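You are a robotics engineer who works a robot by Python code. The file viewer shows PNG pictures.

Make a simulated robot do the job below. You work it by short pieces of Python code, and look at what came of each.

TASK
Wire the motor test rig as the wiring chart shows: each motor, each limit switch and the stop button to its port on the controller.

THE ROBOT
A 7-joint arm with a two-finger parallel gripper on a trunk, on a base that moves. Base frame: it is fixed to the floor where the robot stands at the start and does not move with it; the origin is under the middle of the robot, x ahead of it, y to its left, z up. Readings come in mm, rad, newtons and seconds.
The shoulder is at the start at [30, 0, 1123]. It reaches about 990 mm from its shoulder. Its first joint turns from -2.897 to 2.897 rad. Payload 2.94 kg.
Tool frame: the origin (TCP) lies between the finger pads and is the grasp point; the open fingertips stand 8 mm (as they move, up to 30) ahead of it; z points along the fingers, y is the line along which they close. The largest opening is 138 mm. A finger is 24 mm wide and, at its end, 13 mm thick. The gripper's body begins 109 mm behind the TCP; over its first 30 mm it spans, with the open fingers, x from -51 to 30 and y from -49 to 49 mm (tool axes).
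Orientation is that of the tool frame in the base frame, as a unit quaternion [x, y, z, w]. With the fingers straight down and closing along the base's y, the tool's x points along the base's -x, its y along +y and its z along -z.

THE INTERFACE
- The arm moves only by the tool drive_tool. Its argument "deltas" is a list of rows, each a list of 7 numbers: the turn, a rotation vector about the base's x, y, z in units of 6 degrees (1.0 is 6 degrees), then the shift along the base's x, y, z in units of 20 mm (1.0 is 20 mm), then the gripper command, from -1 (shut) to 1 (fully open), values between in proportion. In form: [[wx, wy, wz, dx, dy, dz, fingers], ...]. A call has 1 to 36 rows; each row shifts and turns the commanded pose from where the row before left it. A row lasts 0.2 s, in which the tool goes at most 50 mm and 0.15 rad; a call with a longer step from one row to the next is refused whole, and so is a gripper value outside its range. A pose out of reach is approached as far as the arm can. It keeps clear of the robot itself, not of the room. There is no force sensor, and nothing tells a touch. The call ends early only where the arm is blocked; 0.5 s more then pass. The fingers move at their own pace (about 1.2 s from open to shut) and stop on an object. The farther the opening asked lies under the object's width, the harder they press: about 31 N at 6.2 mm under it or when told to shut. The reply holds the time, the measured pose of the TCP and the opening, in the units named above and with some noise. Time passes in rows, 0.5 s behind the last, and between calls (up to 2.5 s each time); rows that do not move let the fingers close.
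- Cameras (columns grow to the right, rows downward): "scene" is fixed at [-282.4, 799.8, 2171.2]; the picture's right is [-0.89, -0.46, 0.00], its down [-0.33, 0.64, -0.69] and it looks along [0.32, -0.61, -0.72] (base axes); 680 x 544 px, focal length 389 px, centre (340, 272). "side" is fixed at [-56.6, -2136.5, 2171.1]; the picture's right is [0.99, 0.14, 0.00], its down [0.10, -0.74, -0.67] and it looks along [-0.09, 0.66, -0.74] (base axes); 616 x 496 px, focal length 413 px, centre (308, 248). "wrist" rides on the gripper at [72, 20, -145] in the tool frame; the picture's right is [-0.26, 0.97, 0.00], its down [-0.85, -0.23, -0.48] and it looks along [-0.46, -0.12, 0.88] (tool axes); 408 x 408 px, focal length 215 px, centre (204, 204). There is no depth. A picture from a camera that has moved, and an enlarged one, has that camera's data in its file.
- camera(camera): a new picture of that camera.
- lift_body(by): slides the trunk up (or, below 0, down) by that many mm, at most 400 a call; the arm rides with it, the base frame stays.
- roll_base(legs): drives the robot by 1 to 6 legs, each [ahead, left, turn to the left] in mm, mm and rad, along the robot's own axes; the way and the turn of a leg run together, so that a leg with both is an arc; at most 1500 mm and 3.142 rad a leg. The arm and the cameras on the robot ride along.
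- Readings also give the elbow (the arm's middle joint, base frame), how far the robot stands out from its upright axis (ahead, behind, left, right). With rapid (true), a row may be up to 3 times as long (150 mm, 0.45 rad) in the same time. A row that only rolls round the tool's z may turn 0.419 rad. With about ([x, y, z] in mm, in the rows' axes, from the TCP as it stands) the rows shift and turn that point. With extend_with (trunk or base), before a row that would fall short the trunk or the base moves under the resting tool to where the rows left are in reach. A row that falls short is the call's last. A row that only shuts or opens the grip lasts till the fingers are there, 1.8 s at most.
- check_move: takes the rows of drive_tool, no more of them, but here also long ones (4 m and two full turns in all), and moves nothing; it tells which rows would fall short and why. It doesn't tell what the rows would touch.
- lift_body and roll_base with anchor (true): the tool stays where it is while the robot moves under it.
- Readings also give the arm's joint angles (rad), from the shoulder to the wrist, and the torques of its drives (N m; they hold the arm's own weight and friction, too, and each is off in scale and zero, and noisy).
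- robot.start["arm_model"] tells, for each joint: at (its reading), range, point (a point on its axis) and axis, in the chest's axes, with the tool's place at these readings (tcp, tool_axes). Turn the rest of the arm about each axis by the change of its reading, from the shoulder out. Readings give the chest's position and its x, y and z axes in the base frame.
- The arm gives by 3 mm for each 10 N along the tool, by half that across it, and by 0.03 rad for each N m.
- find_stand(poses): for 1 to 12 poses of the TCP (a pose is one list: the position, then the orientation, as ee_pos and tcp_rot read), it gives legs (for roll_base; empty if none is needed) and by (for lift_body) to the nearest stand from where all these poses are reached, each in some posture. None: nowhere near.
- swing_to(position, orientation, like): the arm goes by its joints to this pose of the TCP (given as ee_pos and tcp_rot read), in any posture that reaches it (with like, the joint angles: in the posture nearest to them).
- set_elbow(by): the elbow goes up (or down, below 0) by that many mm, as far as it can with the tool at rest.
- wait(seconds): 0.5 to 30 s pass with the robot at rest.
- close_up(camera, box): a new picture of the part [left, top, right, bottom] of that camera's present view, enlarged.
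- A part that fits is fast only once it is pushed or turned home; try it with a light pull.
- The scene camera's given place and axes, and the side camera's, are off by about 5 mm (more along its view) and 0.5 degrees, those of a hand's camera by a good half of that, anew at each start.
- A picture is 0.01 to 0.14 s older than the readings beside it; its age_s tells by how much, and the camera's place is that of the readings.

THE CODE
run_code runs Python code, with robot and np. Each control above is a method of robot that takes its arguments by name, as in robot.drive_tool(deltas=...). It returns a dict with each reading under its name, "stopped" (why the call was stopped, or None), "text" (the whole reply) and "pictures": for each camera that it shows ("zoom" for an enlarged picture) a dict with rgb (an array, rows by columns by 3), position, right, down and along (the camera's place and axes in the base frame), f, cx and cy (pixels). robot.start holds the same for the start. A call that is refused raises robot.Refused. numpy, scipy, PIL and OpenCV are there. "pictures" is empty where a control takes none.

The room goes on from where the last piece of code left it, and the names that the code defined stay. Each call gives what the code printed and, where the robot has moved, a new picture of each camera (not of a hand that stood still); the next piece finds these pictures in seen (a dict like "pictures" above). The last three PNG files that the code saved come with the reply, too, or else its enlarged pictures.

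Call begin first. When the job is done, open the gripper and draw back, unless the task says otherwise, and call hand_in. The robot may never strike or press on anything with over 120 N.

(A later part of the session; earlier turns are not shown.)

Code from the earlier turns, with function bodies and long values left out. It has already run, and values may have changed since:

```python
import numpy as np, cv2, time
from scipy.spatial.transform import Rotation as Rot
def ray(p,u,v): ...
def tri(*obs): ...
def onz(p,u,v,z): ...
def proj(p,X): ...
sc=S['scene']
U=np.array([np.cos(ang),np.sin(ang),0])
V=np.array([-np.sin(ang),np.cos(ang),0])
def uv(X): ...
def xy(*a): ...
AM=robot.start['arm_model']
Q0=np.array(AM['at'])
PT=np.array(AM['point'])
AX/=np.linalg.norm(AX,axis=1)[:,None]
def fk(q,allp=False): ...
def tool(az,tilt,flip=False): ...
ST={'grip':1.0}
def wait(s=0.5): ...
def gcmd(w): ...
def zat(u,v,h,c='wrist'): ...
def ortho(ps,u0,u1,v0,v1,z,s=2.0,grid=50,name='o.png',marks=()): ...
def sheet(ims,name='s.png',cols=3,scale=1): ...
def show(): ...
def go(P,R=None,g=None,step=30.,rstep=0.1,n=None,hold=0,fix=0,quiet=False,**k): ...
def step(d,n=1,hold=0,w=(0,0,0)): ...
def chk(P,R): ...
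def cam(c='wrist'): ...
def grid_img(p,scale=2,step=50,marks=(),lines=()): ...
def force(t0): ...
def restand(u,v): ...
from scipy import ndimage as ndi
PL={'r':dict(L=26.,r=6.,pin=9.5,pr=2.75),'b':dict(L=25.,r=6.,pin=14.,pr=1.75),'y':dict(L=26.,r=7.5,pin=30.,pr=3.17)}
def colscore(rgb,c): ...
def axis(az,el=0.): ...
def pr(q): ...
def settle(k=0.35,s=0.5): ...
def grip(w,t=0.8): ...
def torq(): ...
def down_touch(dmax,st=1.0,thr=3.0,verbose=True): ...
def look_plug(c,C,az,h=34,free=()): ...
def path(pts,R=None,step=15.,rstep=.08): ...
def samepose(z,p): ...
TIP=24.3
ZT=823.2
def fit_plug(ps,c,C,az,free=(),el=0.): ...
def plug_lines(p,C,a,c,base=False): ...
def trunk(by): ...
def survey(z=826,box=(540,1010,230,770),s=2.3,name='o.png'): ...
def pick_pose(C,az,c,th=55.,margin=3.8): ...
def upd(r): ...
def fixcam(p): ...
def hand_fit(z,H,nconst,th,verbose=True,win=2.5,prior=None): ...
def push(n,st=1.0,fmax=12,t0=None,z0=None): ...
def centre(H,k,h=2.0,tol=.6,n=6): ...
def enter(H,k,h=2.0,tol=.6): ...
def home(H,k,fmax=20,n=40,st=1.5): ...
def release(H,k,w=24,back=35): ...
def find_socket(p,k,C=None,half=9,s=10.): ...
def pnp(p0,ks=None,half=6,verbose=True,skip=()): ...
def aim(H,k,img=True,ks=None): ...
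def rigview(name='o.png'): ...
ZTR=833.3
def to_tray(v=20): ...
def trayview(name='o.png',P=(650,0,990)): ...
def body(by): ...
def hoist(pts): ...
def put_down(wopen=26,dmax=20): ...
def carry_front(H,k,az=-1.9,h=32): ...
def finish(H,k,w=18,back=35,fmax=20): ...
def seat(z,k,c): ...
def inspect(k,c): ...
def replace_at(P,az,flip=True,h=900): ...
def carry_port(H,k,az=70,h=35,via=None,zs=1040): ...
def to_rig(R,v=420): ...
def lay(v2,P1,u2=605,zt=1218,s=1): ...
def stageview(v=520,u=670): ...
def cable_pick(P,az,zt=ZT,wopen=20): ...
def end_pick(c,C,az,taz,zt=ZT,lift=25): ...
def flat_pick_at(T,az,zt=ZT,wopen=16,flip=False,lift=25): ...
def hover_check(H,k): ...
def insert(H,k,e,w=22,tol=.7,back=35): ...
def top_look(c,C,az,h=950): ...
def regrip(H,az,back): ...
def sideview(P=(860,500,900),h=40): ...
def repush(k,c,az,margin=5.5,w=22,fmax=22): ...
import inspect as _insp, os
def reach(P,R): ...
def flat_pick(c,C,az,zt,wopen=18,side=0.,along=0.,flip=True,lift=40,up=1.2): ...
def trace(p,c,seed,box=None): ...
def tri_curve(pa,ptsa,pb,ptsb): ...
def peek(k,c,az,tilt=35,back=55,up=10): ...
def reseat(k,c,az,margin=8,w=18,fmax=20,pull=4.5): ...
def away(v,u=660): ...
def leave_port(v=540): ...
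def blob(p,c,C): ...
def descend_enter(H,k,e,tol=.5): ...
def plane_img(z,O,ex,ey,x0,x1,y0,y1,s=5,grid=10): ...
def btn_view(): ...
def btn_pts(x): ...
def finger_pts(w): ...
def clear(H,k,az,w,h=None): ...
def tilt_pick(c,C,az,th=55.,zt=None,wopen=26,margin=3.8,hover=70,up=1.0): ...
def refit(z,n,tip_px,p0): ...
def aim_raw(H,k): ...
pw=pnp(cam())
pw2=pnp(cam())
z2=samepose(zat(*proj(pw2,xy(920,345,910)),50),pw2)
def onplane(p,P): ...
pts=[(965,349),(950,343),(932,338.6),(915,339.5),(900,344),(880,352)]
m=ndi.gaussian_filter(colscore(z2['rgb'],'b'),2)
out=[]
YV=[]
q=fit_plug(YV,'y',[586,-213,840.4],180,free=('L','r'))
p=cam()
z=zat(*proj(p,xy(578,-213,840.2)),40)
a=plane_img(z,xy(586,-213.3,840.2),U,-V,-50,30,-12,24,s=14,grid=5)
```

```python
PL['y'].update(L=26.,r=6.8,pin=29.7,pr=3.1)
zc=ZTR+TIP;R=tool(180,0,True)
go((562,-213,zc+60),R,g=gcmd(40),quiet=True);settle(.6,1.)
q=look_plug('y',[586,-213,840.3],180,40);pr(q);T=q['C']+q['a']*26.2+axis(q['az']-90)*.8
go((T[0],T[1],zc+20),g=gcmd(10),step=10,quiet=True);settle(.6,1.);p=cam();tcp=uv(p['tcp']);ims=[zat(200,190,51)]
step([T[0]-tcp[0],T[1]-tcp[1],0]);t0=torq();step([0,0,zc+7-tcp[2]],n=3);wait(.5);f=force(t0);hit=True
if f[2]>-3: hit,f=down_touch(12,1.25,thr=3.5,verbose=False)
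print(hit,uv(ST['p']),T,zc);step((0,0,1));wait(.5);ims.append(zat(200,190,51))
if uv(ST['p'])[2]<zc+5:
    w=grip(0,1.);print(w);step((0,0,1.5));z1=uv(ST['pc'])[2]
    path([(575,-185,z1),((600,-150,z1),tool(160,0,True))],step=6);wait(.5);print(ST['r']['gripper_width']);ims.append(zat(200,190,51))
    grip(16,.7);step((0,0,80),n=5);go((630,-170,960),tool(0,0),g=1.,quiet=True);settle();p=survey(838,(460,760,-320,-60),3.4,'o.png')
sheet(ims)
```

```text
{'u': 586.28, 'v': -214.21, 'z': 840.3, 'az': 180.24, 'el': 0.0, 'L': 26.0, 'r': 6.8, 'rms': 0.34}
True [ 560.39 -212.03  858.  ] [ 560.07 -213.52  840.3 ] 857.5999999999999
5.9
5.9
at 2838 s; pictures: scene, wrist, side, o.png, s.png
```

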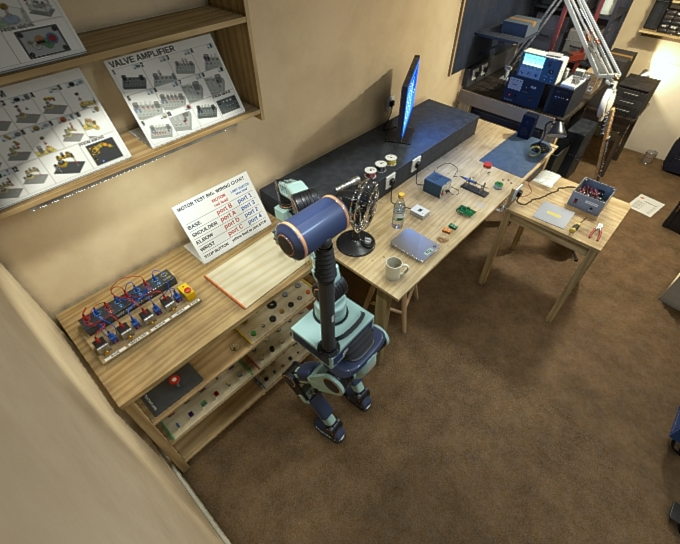

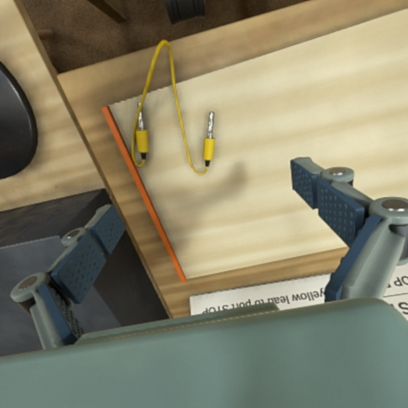

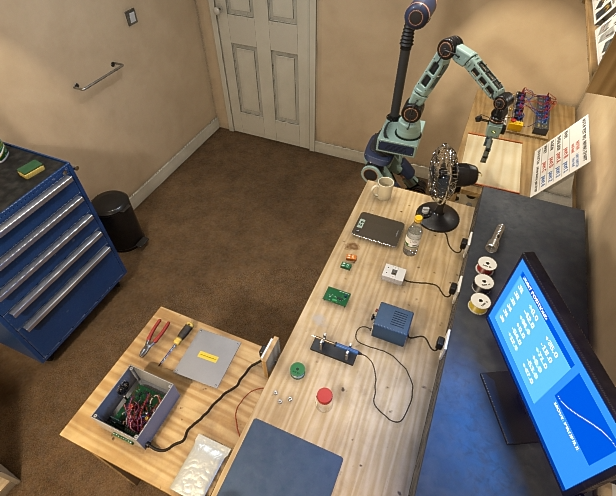

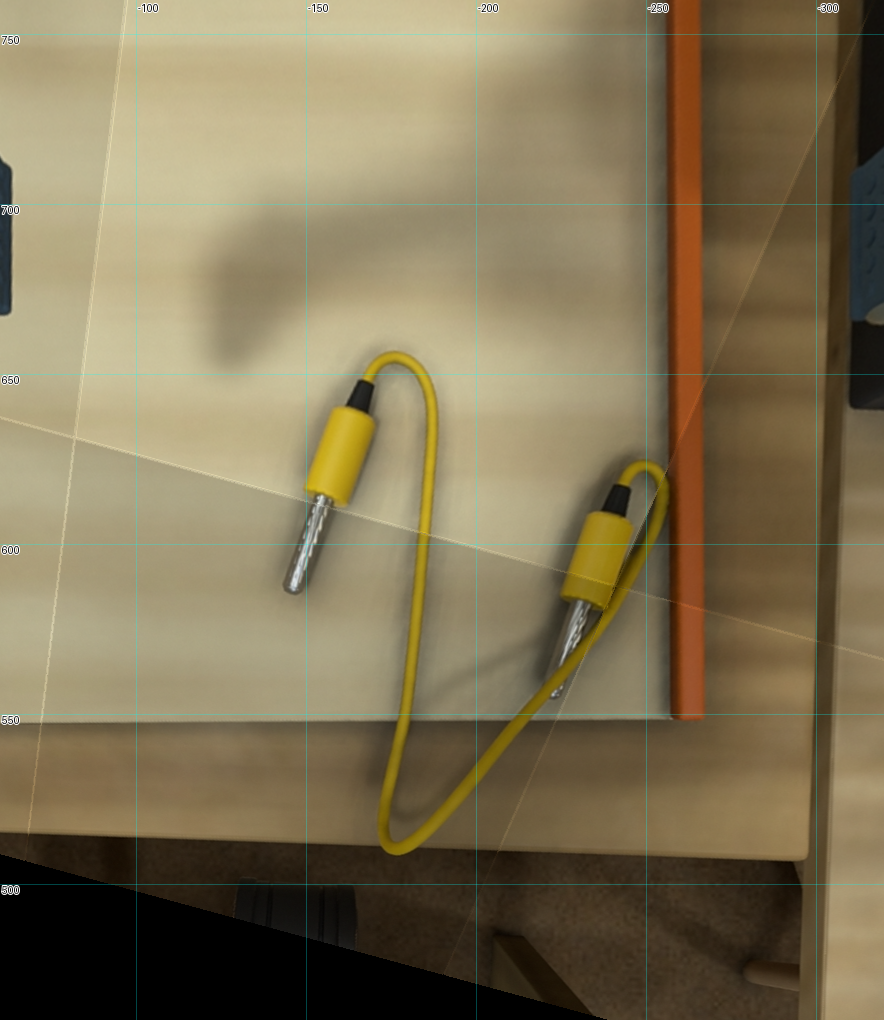

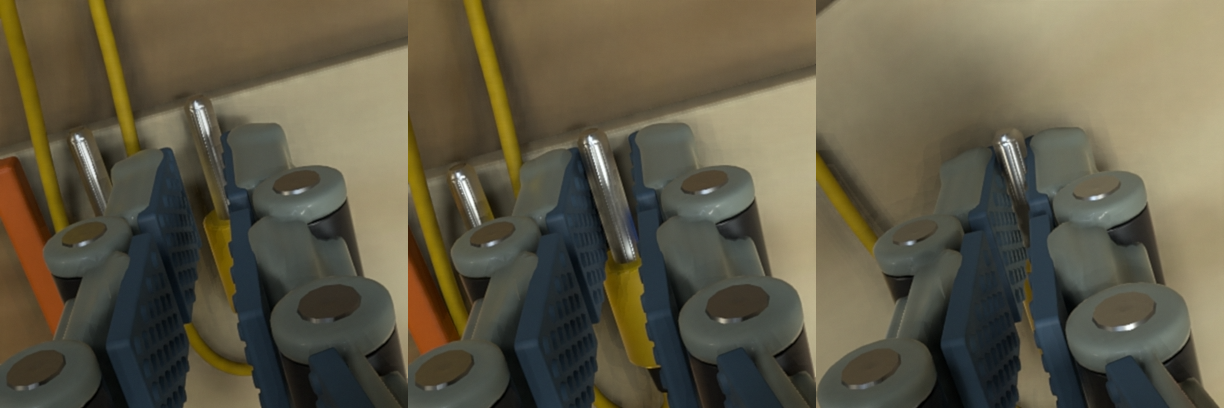

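```python
go((626,-160,960),tool(161,0,True),g=gcmd(30),quiet=True)
ok=flat_pick('y',(626,-160),161,ZTR,wopen=19.5,side=-1.2,along=3,flip=True);print(ok);os.replace('s.png','s0.png')
if ok: hoist([(640,-150,960),(670,-120,1170)])
```

```text
{'u': 624.55, 'v': -158.94, 'z': 840.3, 'az': 159.96, 'el': 0.0, 'L': 26.0, 'r': 6.8, 'rms': 0.3}
 touch True z 856.6 -> 856.6 (plan 857.6) [-1.06 -0.93 -4.81]
 width 13.9 13.9
True
t 2867.3 uv [ 667.48 -117.12 1290.7 ] tilt 0.1 az -93.4 w 13.6 q [-0.09  0.25 -0.48  1.16  0.12  1.75  0.01] elb [ 344.47   -9.65 1466.2 ] chest [ 197.07   -7.4  1123.2 ]
at 2868 s; pictures: scene, wrist, side, s0.png, s.png
```

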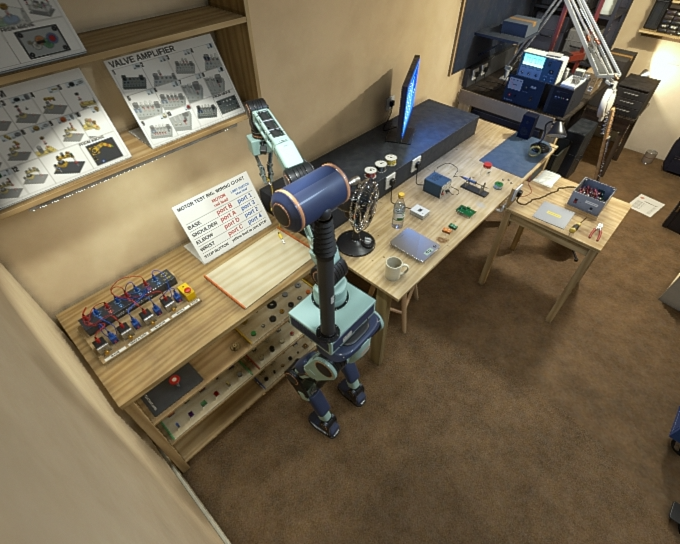

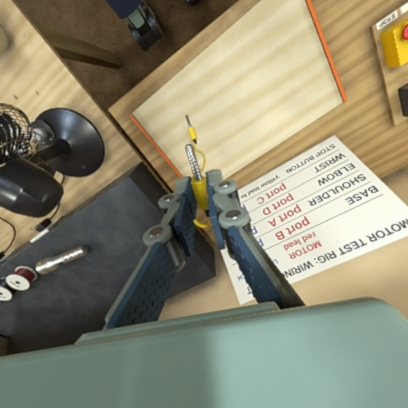

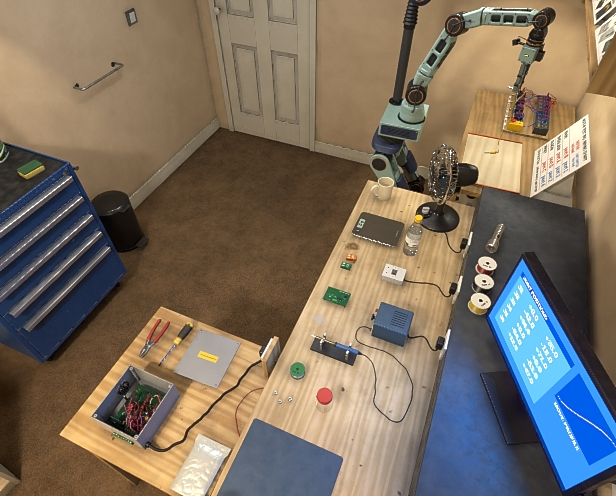

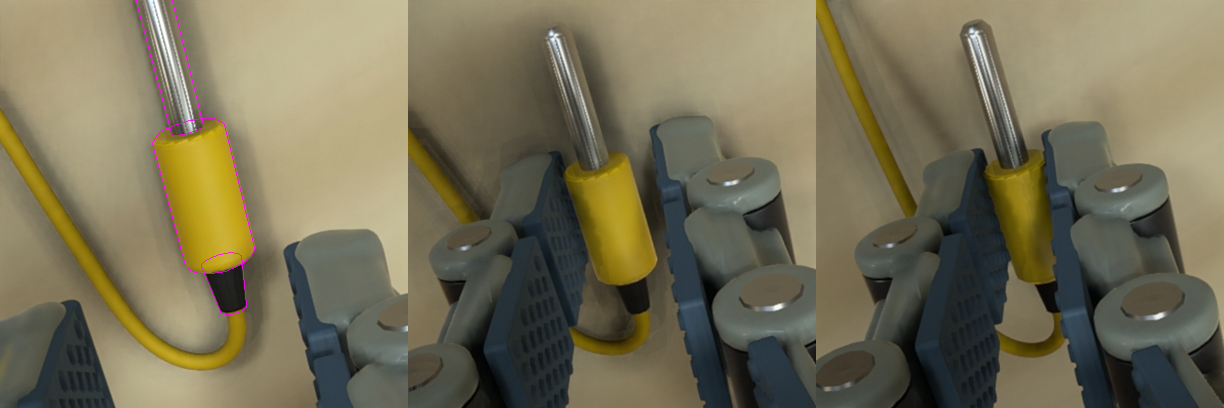

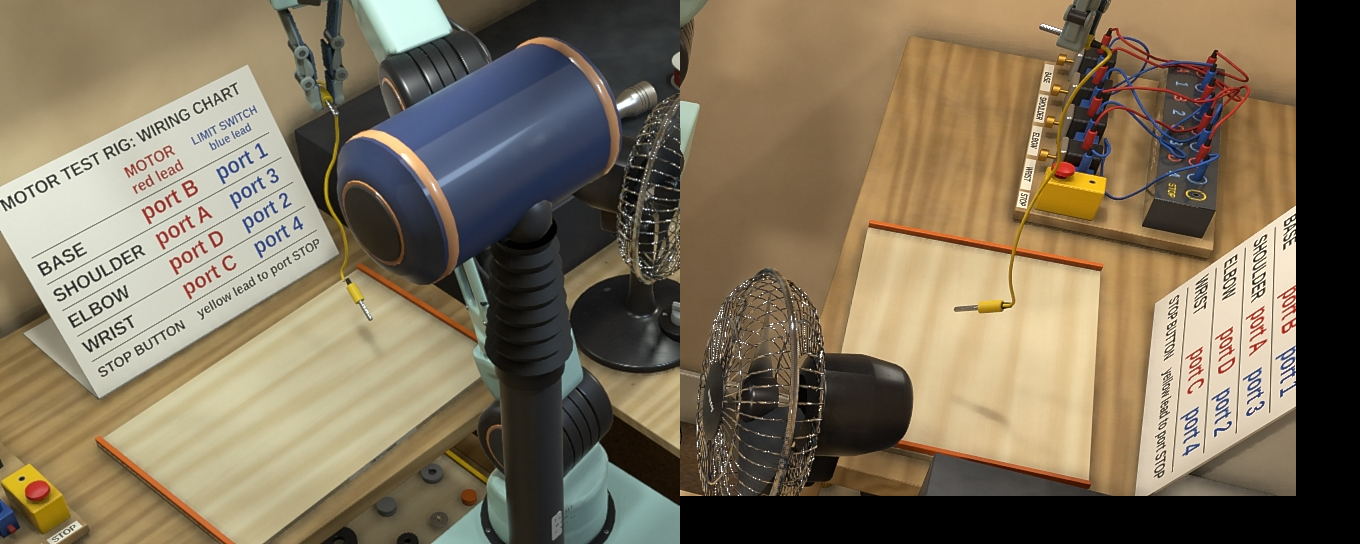

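```python
to_rig(tool(-90,0),v=390);go((620,330,1270),step=15,quiet=True);wait(2.)
p=cam();sheet([zat(*proj(p,xy(620,330,880)),50),sideview((620,330,900),35)])
```

```text
stand drift [ 0.02 -0.1   0.  ]
t 2881.3 uv [ 621.57  377.84 1290.2 ] tilt 0.0 az 0.0 w 14.0 q [-0.39  0.04 -0.42  1.41  0.01  1.7   1.55] elb [ 280.51  386.98 1481.1 ] chest [ 204.28  381.53 1123.2 ]
at 2886 s; pictures: scene, wrist, side, s.png
```

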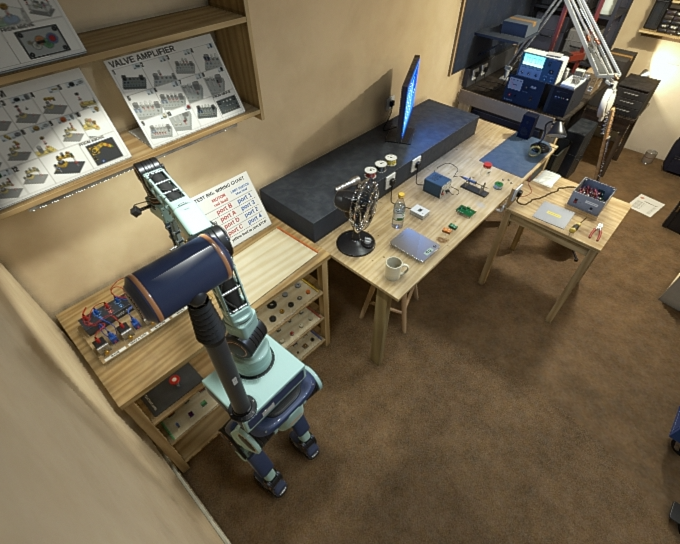

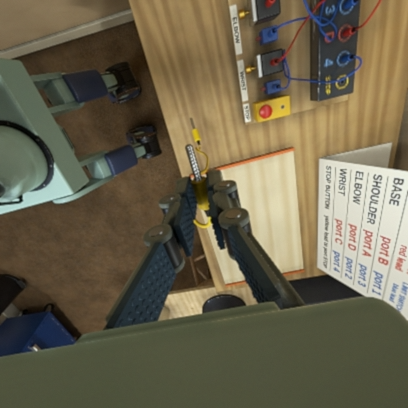

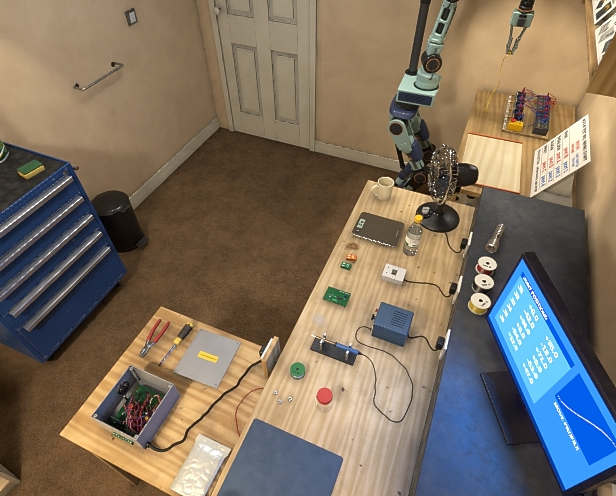

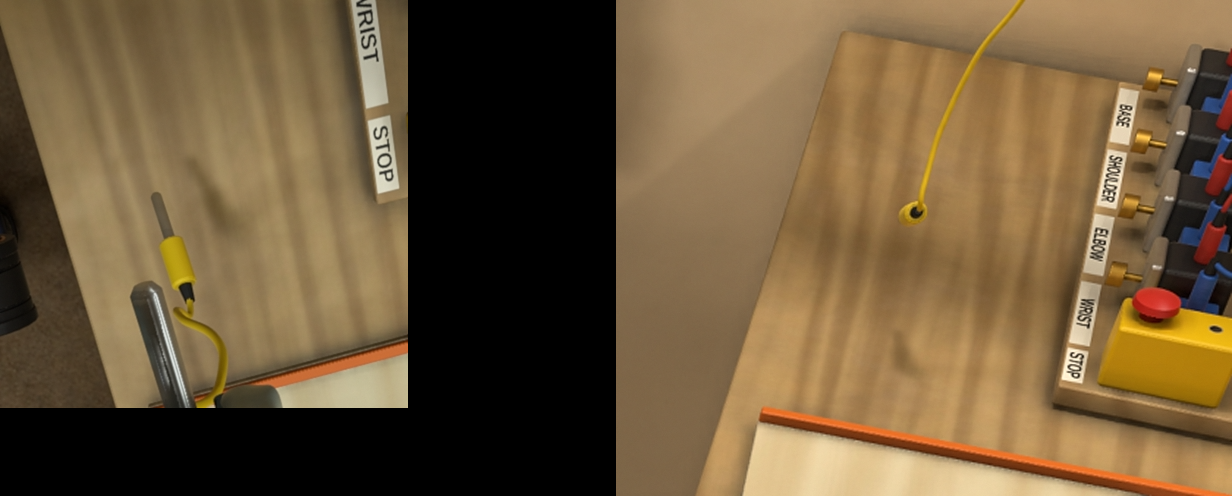

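```python
go((620,320,1270),tool(0,0),step=15,rstep=.06,quiet=True);go((605,310,1265),tool(88,0),step=15,rstep=.06,quiet=True);wait(3.)
p=cam();za=zat(*proj(p,xy(620,310,900)),50);zb=sideview((620,310,900),35)
def cen(z):
    m=(colscore(z['rgb'],'y')>.5).astype(np.uint8);o=cv2.morphologyEx(m,cv2.MORPH_OPEN,cv2.getStructuringElement(cv2.MORPH_ELLIPSE,(13,13)));n,lab,st,c=cv2.connectedComponentsWithStats(o);return c[1:],st[1:,4]
print(cen(za),cen(zb));sheet([za,zb])
```

```text
(array([[199.65, 242.81],
       [ 12.05, 287.72],
       [207.  , 302.5 ]]), array([1137, 1632,  134], dtype=int32)) (array([[558.9 , 340.65]]), array([9340], dtype=int32))
at 2901 s; pictures: scene, wrist, side, s.png
```

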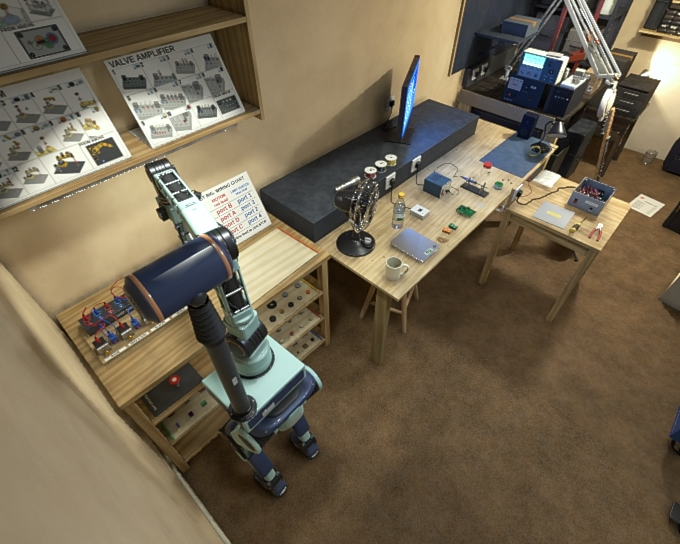

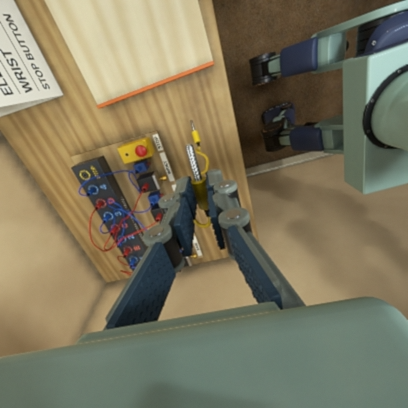

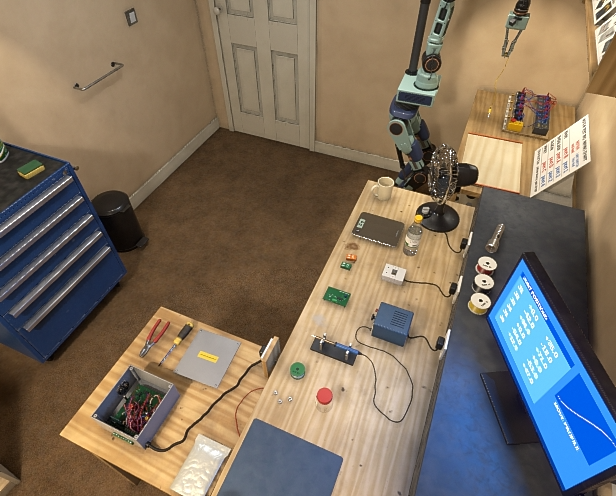

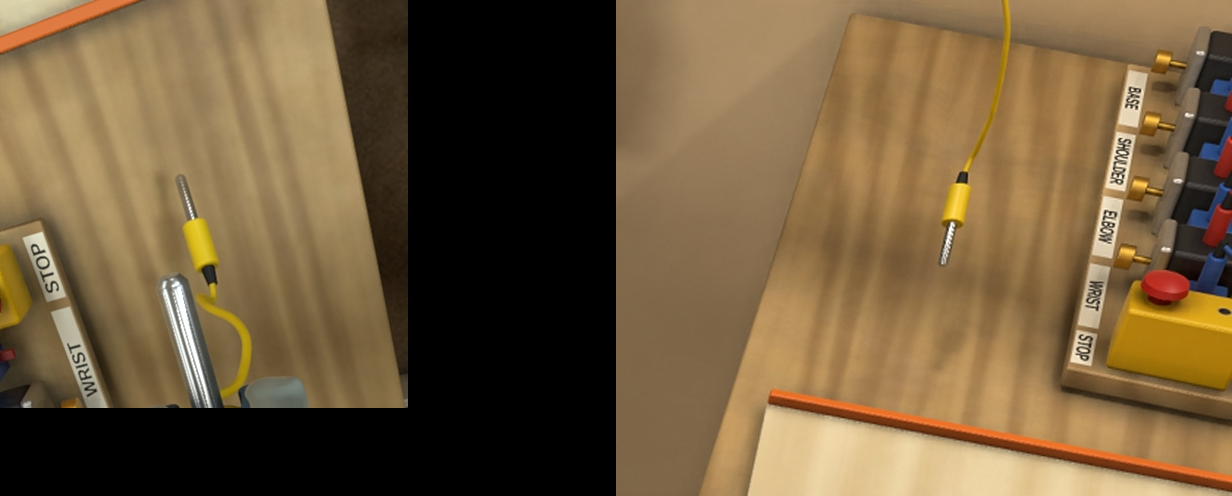

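```python
tipP,r1=tri((za,181,176),(zb,943-616,265));cP,r2=tri((za,200,243),(zb,957-616,204));print(uv(tipP),r1,uv(cP),r2)
zl=uv(ST['p'])[2]-(uv(tipP)[2]-ZT);print('landing tcp z',zl)
path([(605,315,zl+5),(605,325,zl-25),(607,360,zl-45),((610,420,zl-85),tool(55,0)),((615,490,1030),tool(0,0))],step=10,rstep=.06)
trunk(1023-ST['r']['chest position'][2]);wait(.5);p=cam();sheet([sideview((620,400,900),50)])
```

```text
[629.68 292.15 898.97] [3.13, 3.13] [628.1  324.55 925.07] [2.58, 2.58]
landing tcp z 1189.5291373911323
at 2913 s; pictures: scene, wrist, side, s.png
```

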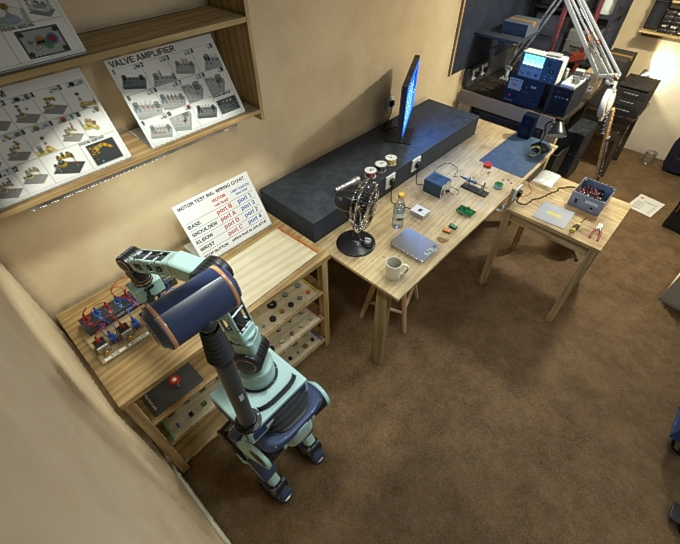

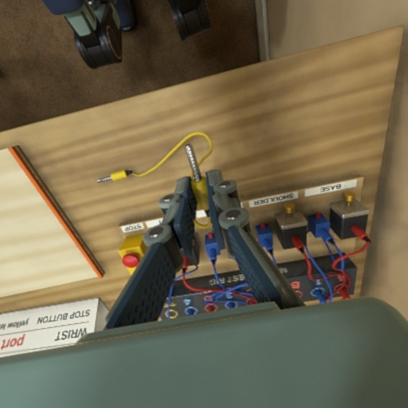

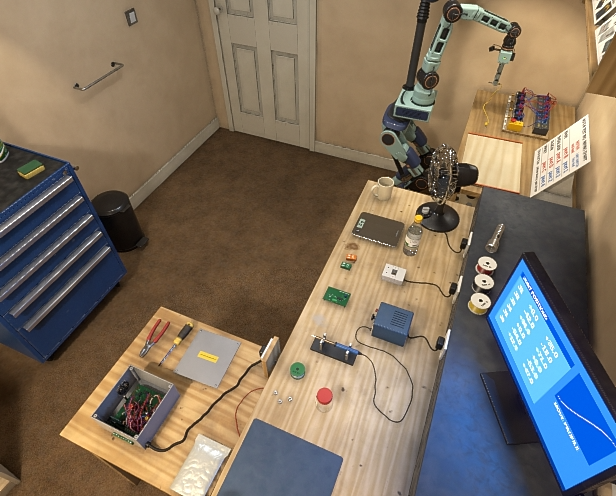

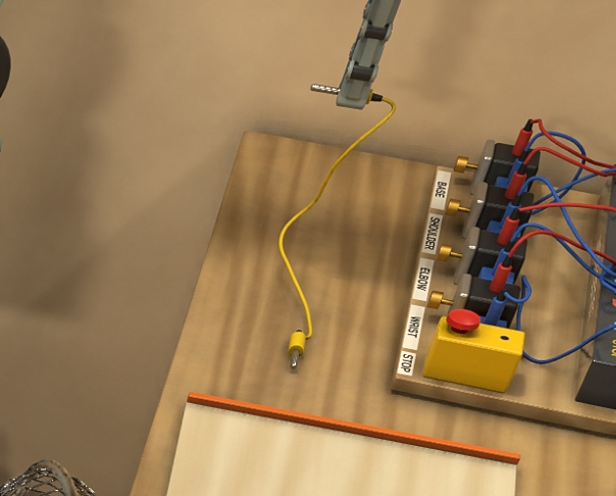

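```python
path([((622,570,930),tool(-60,0)),((628,615,880),tool(-95,0)),(628,615,860)],step=10,rstep=.06);settle();put_down(28);step((0,0,100),n=6);p=stageview(450)
```

```text
down True [626.33 615.51 847.9 ]
at 2943 s; pictures: scene, wrist, side, o.png
```

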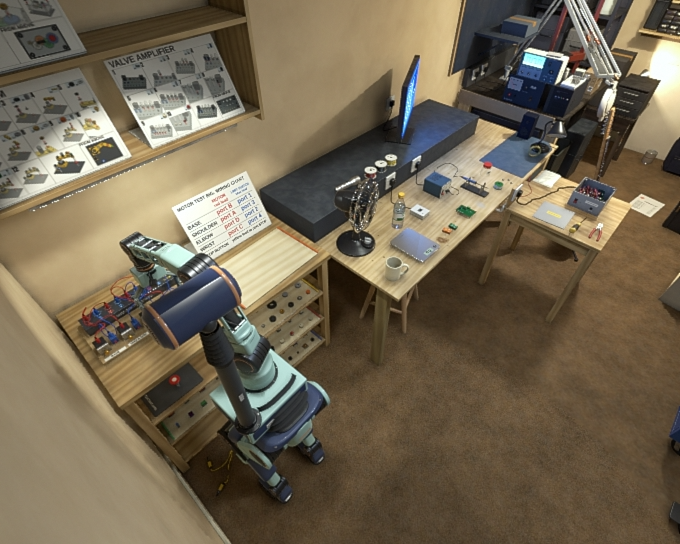

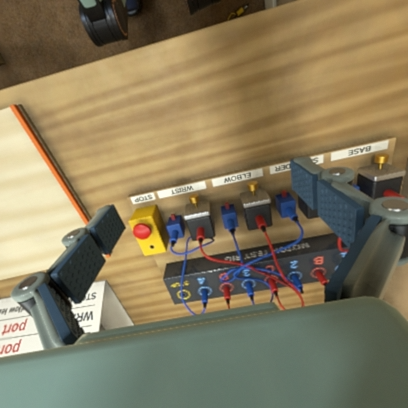

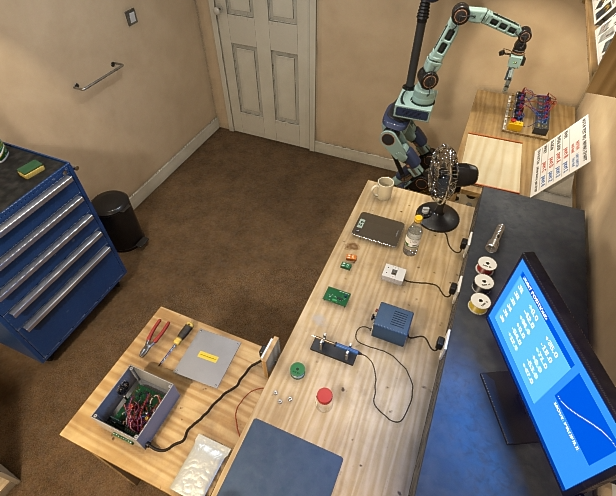

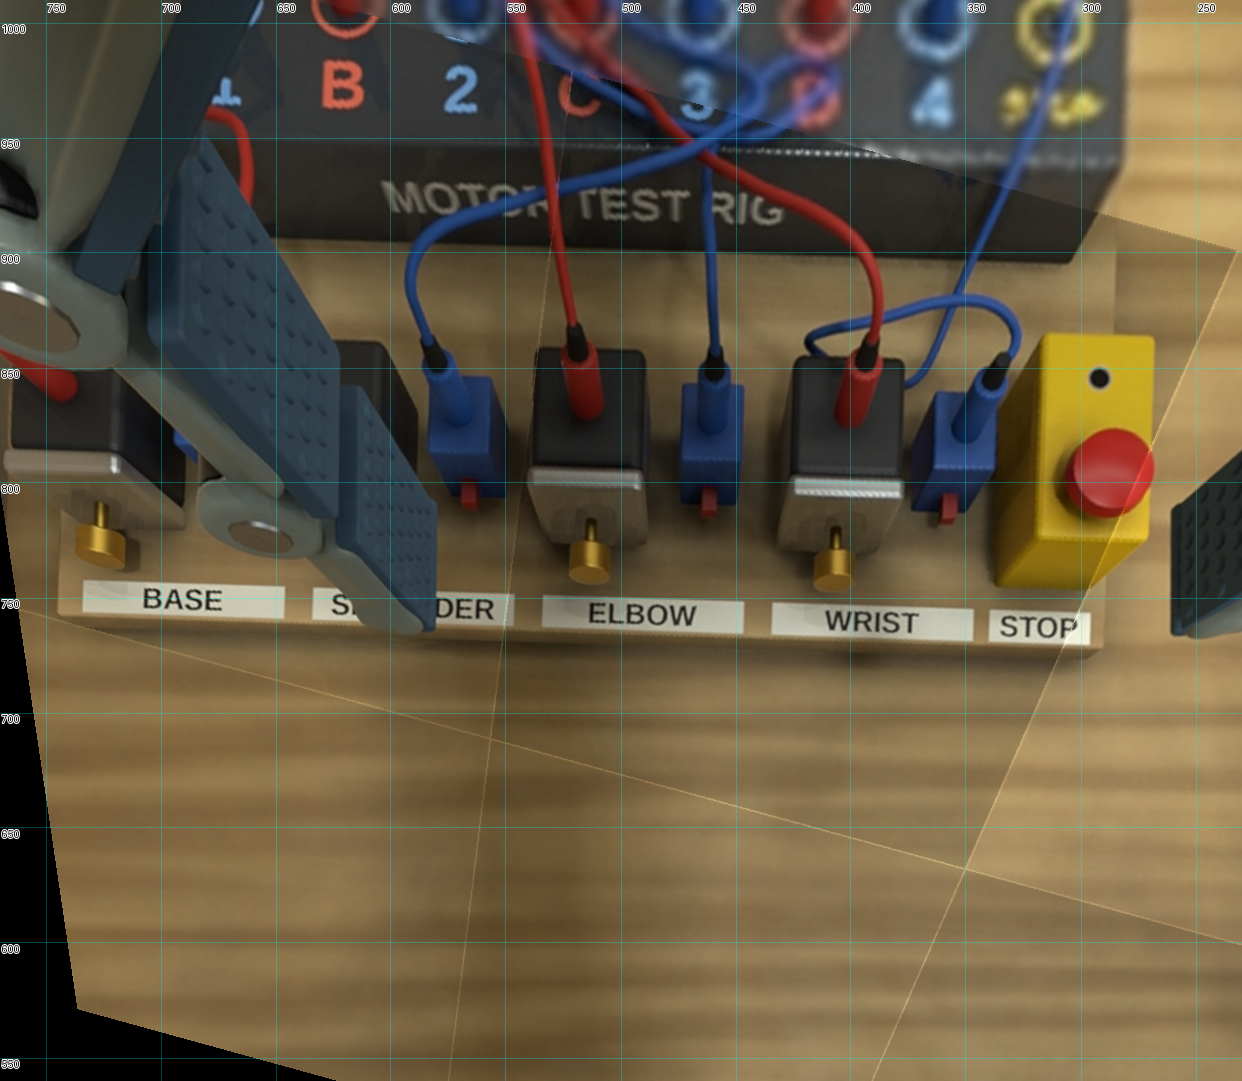

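```python
zs=zat(225,470,57,'scene');p=cam();zw=zat(235,20,51)
sheet([zs,zw]);print(ST['r']['text'][:1500])
for px in ((210,463),(221,488)): print(uv(onz(sc,*px,7)))
print(robot.start['text'][:3000])
```

```text
t: 2942.6
ee_pos: [755.8, 280.2, 1028.5]
tcp_rot: [0.121, 0.993, -0.001, -0.003]
gripper_width: 137.7
joint angles: [-0.405, 0.185, -0.297, 1.696, 0.054, 1.274, 0.112]
joint torques: [0.0, -11.93, -0.53, -7.92, 0.07, 0.07, 0.05]
elbow: [417.8, 321.7, 1371.3]
trunk travel left (down, up): [-244.0, 210.0]
robot x, y, heading: [287.7, 326.1, -0.223]
stands out: [517.0, 283.0, 283.0, 283.0]
chest position: [287.7, 322.6, 1025.8]
chest axes: [[0.9744, -0.2249, 0.0], [0.2249, 0.9744, 0.0], [0.0, 0.0, 1.0]]
[500.48 640.73   7.  ]
[360.68 676.08   7.  ]
t: 0.0
ee_pos: [211.4, -267.4, 1106.4]
tcp_rot: [0.0, 1.0, 0.001, 0.001]
gripper_width: 137.7
joint angles: [0.176, -0.173, -0.719, 2.098, -0.122, 1.178, -0.84]
joint torques: [0.19, -4.14, 0.95, -7.77, 0.08, 0.09, 0.03]
elbow: [-10.5, -17.4, 1481.3]
trunk travel left (down, up): [-343.0, 110.0]
robot x, y, heading: [-0.1, -2.4, 0.0]
stands out: [283.0, 283.0, 283.0, 362.0]
chest position: [0.9, 0.8, 1123.8]
chest axes: [[1.0, 0.0, 0.0], [0.0, 1.0, 0.0], [0.0, 0.0, 1.0]]
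at 2943 s; pictures: s.png
```

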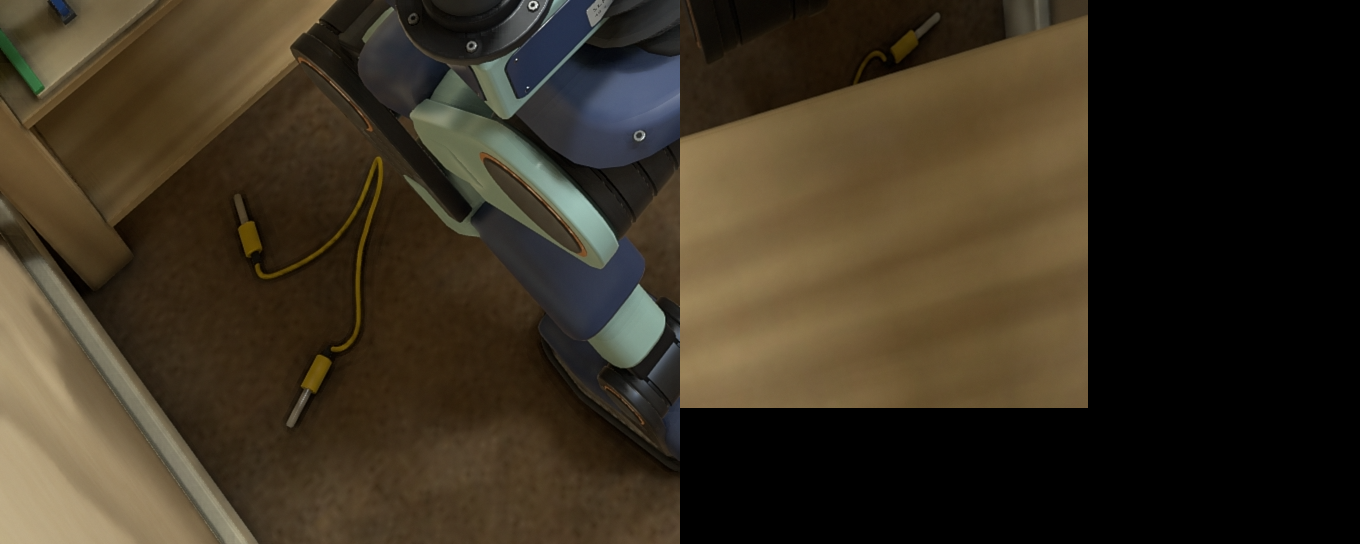

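```python
s0=cam('scene');ortho([s0,zs],-500,700,0,950,7,1.0,grid=100,name='o.png');ortho([zs],280,620,450,830,7,2.8,grid=50,name='o2.png')
for nm,a,b in (('P1',(250,240),(239,197)),('P2',(317,374),(291,424))):
    A=uv(onz(zs,*a,7));B=uv(onz(zs,*b,7));print(nm,A,np.degrees(np.arctan2(*(B-A)[1::-1])),np.linalg.norm(B-A))
p_,R_,pts=fk(Q0,True);print(np.round(PT,0));print(AM['tcp'],AX.round(2))
```

```text
P1 [494.88 646.19   7.  ] -22.3813538001845 40.39419029899524
P2 [363.03 673.59   7.  ] 110.90555243192033 40.40760720769171
[[  30.    0. -140.]
 [  30.    0.    0.]
 [  12.    3.  106.]
 [ -10.  -16.  359.]
 [  65. -105.  348.]
 [ 211. -269.  256.]
 [ 212. -269.  186.]]
[211.5, -268.8, -15.7] [[ 0.    0.   -1.  ]
 [ 0.17  0.98  0.  ]
 [-0.17  0.03  0.99]
 [ 0.77  0.63  0.11]
 [ 0.62 -0.69 -0.38]
 [ 0.74  0.67  0.  ]
 [ 0.    0.   -1.  ]]
at 2943 s; pictures: o.png, o2.png
```

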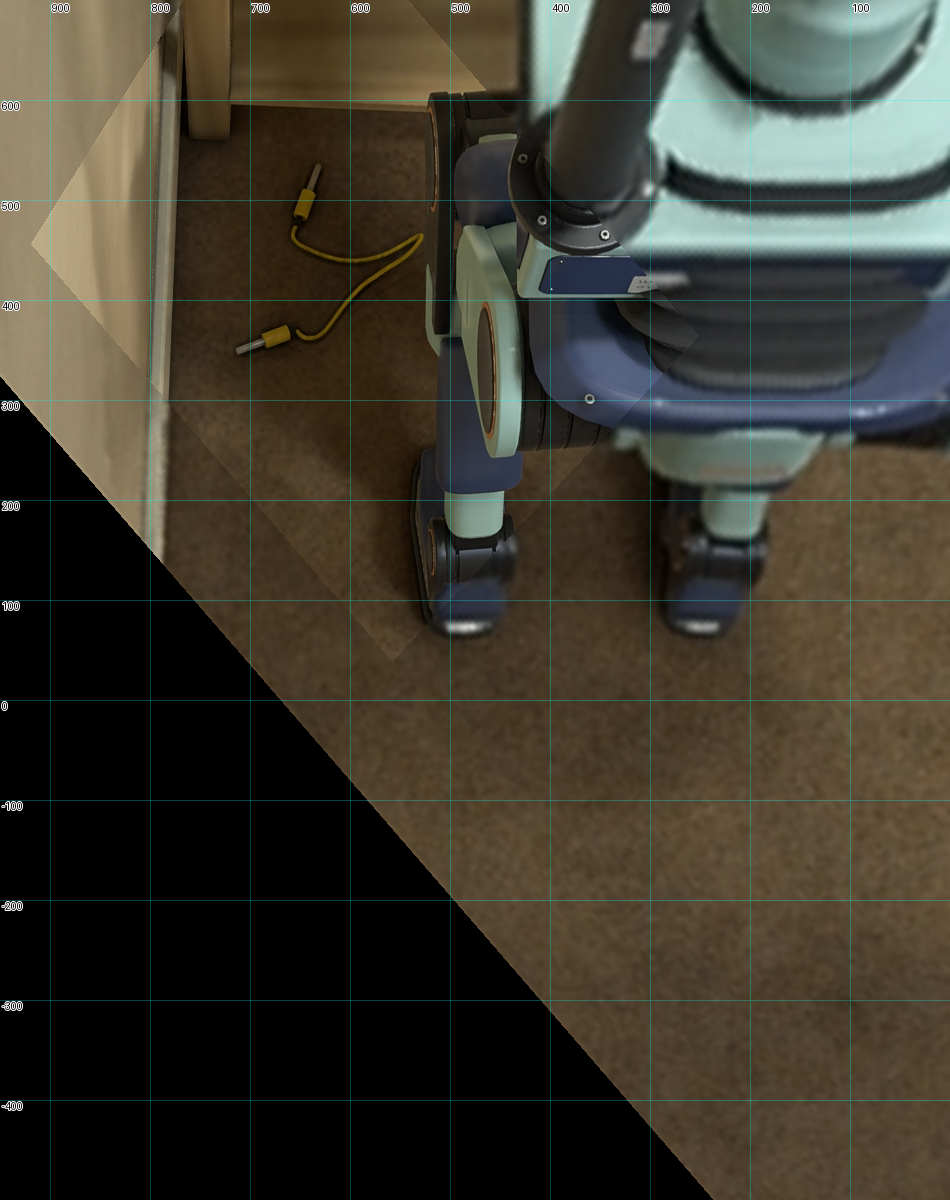

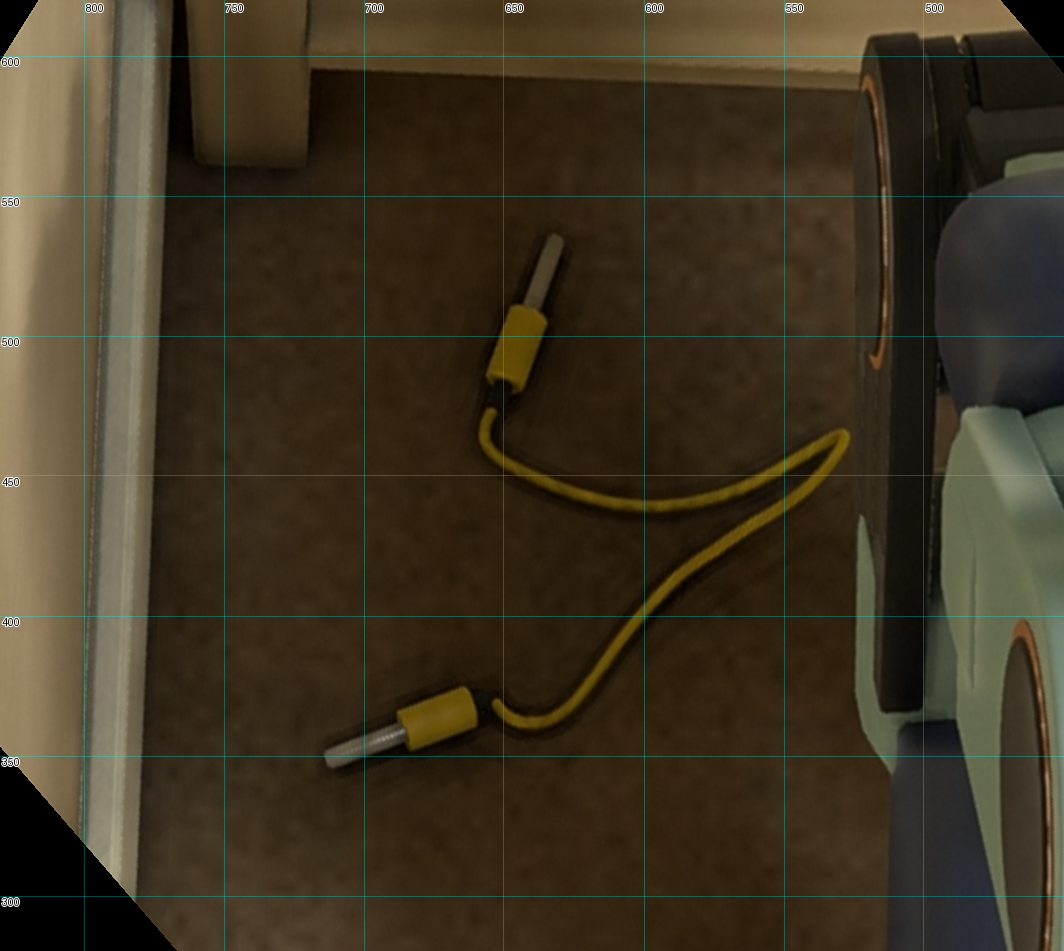

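```python
def posev(P,R): return [*map(float,xy(P)),*map(float,Rot.from_matrix(R).as_quat())]
C2=np.array([363,673.6,7.])
Pt,Rt_=pick_pose(C2,111,'y');Pt45,Rt45=pick_pose(C2,111,'y',45.)
for nm,ps in (('flat',[posev(C2+[0,0,17],tool(111,10)),posev(C2+[0,0,110],tool(111,10))]),('tilt55',[posev(Pt,Rt_),posev(Pt+[0,0,80],Rt_)]),('tilt45',[posev(Pt45,Rt45),posev(Pt45+[0,0,80],Rt45)])):
    r=robot.find_stand(poses=ps);print(nm,r['text'])
```

```text
flat legs: [[-75.0, 0.0, 0.0]]
by: -200.0
tilt55 legs: None
by: None
tilt45 legs: None
by: None
at 2943 s; pictures: scene, wrist, side
```

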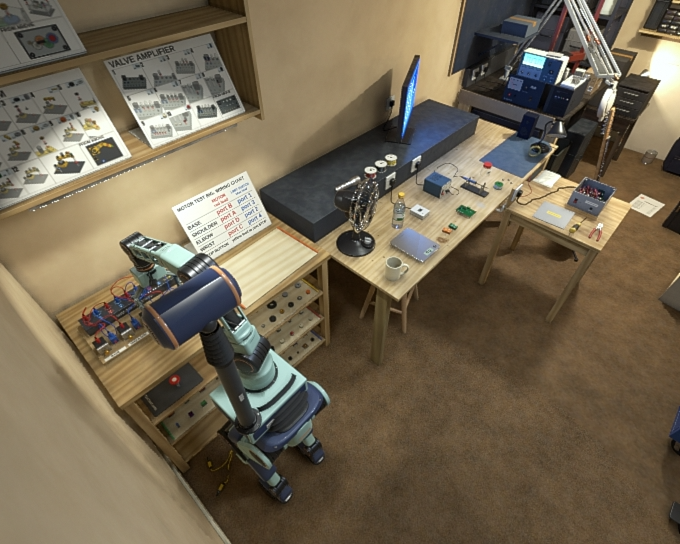

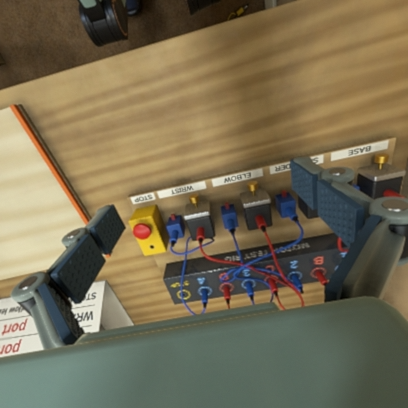

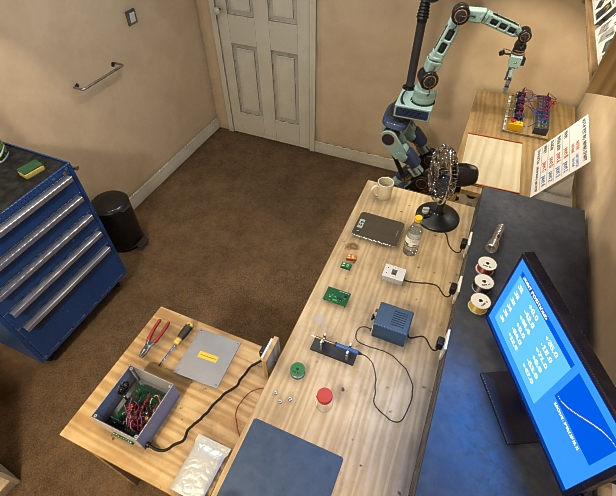

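```python
go((600,400,1040),tool(60,0),g=gcmd(60),quiet=True);restand(-10,410);settle(.7)
go((380,470,1000),tool(111,0),step=20,quiet=True)
body(-(ST['r']['chest position'][2]-783));show();print(ST['r']['text'][:700])
for P,R in (((350,600,400),tool(111,8)),((360,660,120),tool(111,8)),((362,671,24),tool(111,8))):
    print(P,chk(P,R)['text'][:400])
```

```text
stand drift [-0.5  -1.77 -0.6 ]
t 2949.8 uv [ 387.68  423.81 1038.5 ] tilt 0.1 az -53.3 w 60.4 q [-0.32 -0.04 -0.27  1.92 -0.01  1.26 -0.99] elb [  46.87  405.34 1386.2 ] chest [  -7.43  408.35 1025.9 ]
t 2957.0 uv [381.67 471.93 758.7 ] tilt 0.2 az -117.8 w 60.4 q [-0.42 -0.01 -0.25  2.   -0.    1.15 -1.76] elb [  56.31  415.73 1141.9 ] chest [ -6.93 407.54 784.  ]
t: 2957.0
ee_pos: [481.3, 369.8, 758.7]
tcp_rot: [0.751, -0.66, 0.0, 0.002]
gripper_width: 60.4
joint angles: [-0.419, -0.005, -0.246, 2.0, -0.003, 1.148, -1.756]
joint torques: [-0.05, -8.67, -0.03, -7.68, 0.04, 0.05, 0.03]
elbow: [151.8, 391.1, 1141.9]
trunk travel left (down, up): [-3.0, 451.0]
robot x, y, heading: [89.7, 399.3, -0.225]
stands out: [445.0, 283.0, 283.0, 283.0]
chest position: [88.4, 397.9, 784.0]
chest axes: [[0.9741, -0.2263, 0.0], [0.2263, 0.9741, 0.0], [0.0, 0.0, 1.0]]
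(350, 600, 400) every row is in reach
(360, 660, 120) every row is in reach
(362, 671, 24) every row is in reach
at 2957 s; pictures: scene, wrist, side
```

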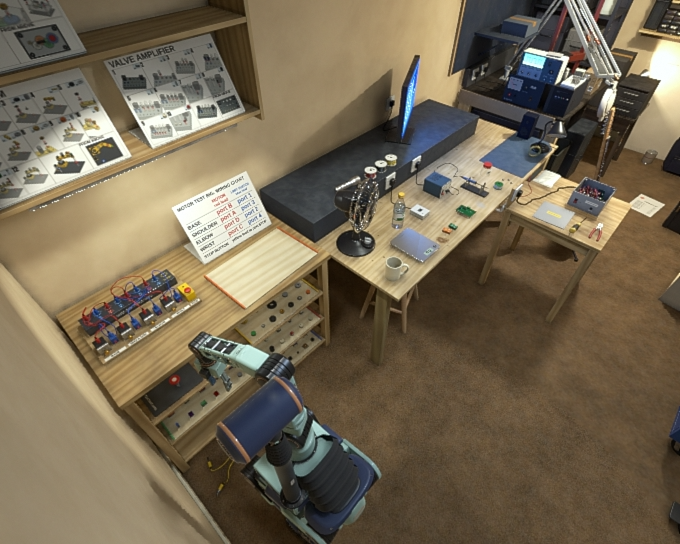

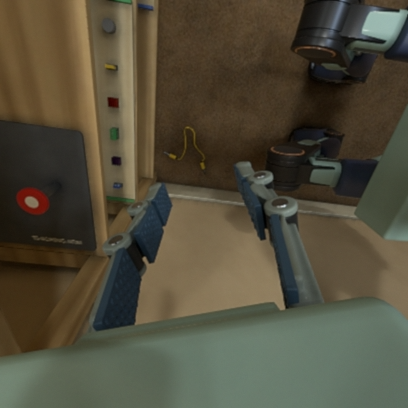

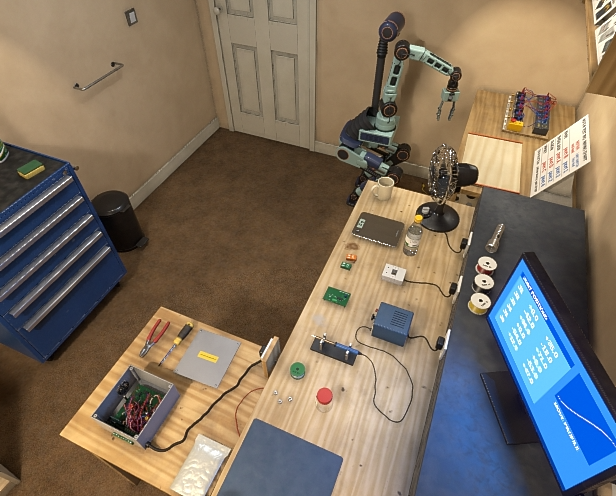

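```python
R=tool(111,6)
r=go((375,600,400),R,step=20,quiet=True);show()
if not r['stopped']:
    r=go((365,650,130),R,g=gcmd(40),step=15,quiet=True);settle(.6,1.);show()
    p=cam();z=zat(*proj(p,xy(C2)),45);q=fit_plug(z,'y',C2,111);pr(q)
    sheet([grid_img(z,1,0,lines=plug_lines(z,q['C'],q['a'],'y')),np.repeat((colscore(z['rgb'],'y')*255).astype(np.uint8)[...,None],3,2)])
    ortho(p,250,600,480,830,7,2.6,name='o.png')
```

```text
t 2961.5 uv [376.65 601.15 400.71] tilt 5.6 az 108.1 w 60.4 q [-0.38  0.82  0.05  2.09  0.28  0.23 -1.78] elb [ 289.06  517.58 1007.9 ] chest [ -7.03 407.52 784.  ]
t 2966.6 uv [363.88 652.2  132.91] tilt 6.0 az 108.8 w 40.6 q [-0.46  1.57  0.1   1.52  0.23  0.04 -1.7 ] elb [342.97 570.63 752.8 ] chest [ -6.93 407.54 784.  ]
{'u': 361.25, 'v': 690.25, 'z': 7.0, 'az': 111.72, 'el': 0.0, 'L': 26.0, 'r': 6.8, 'rms': 0.62}
at 2967 s; pictures: scene, wrist, side, s.png, o.png
```

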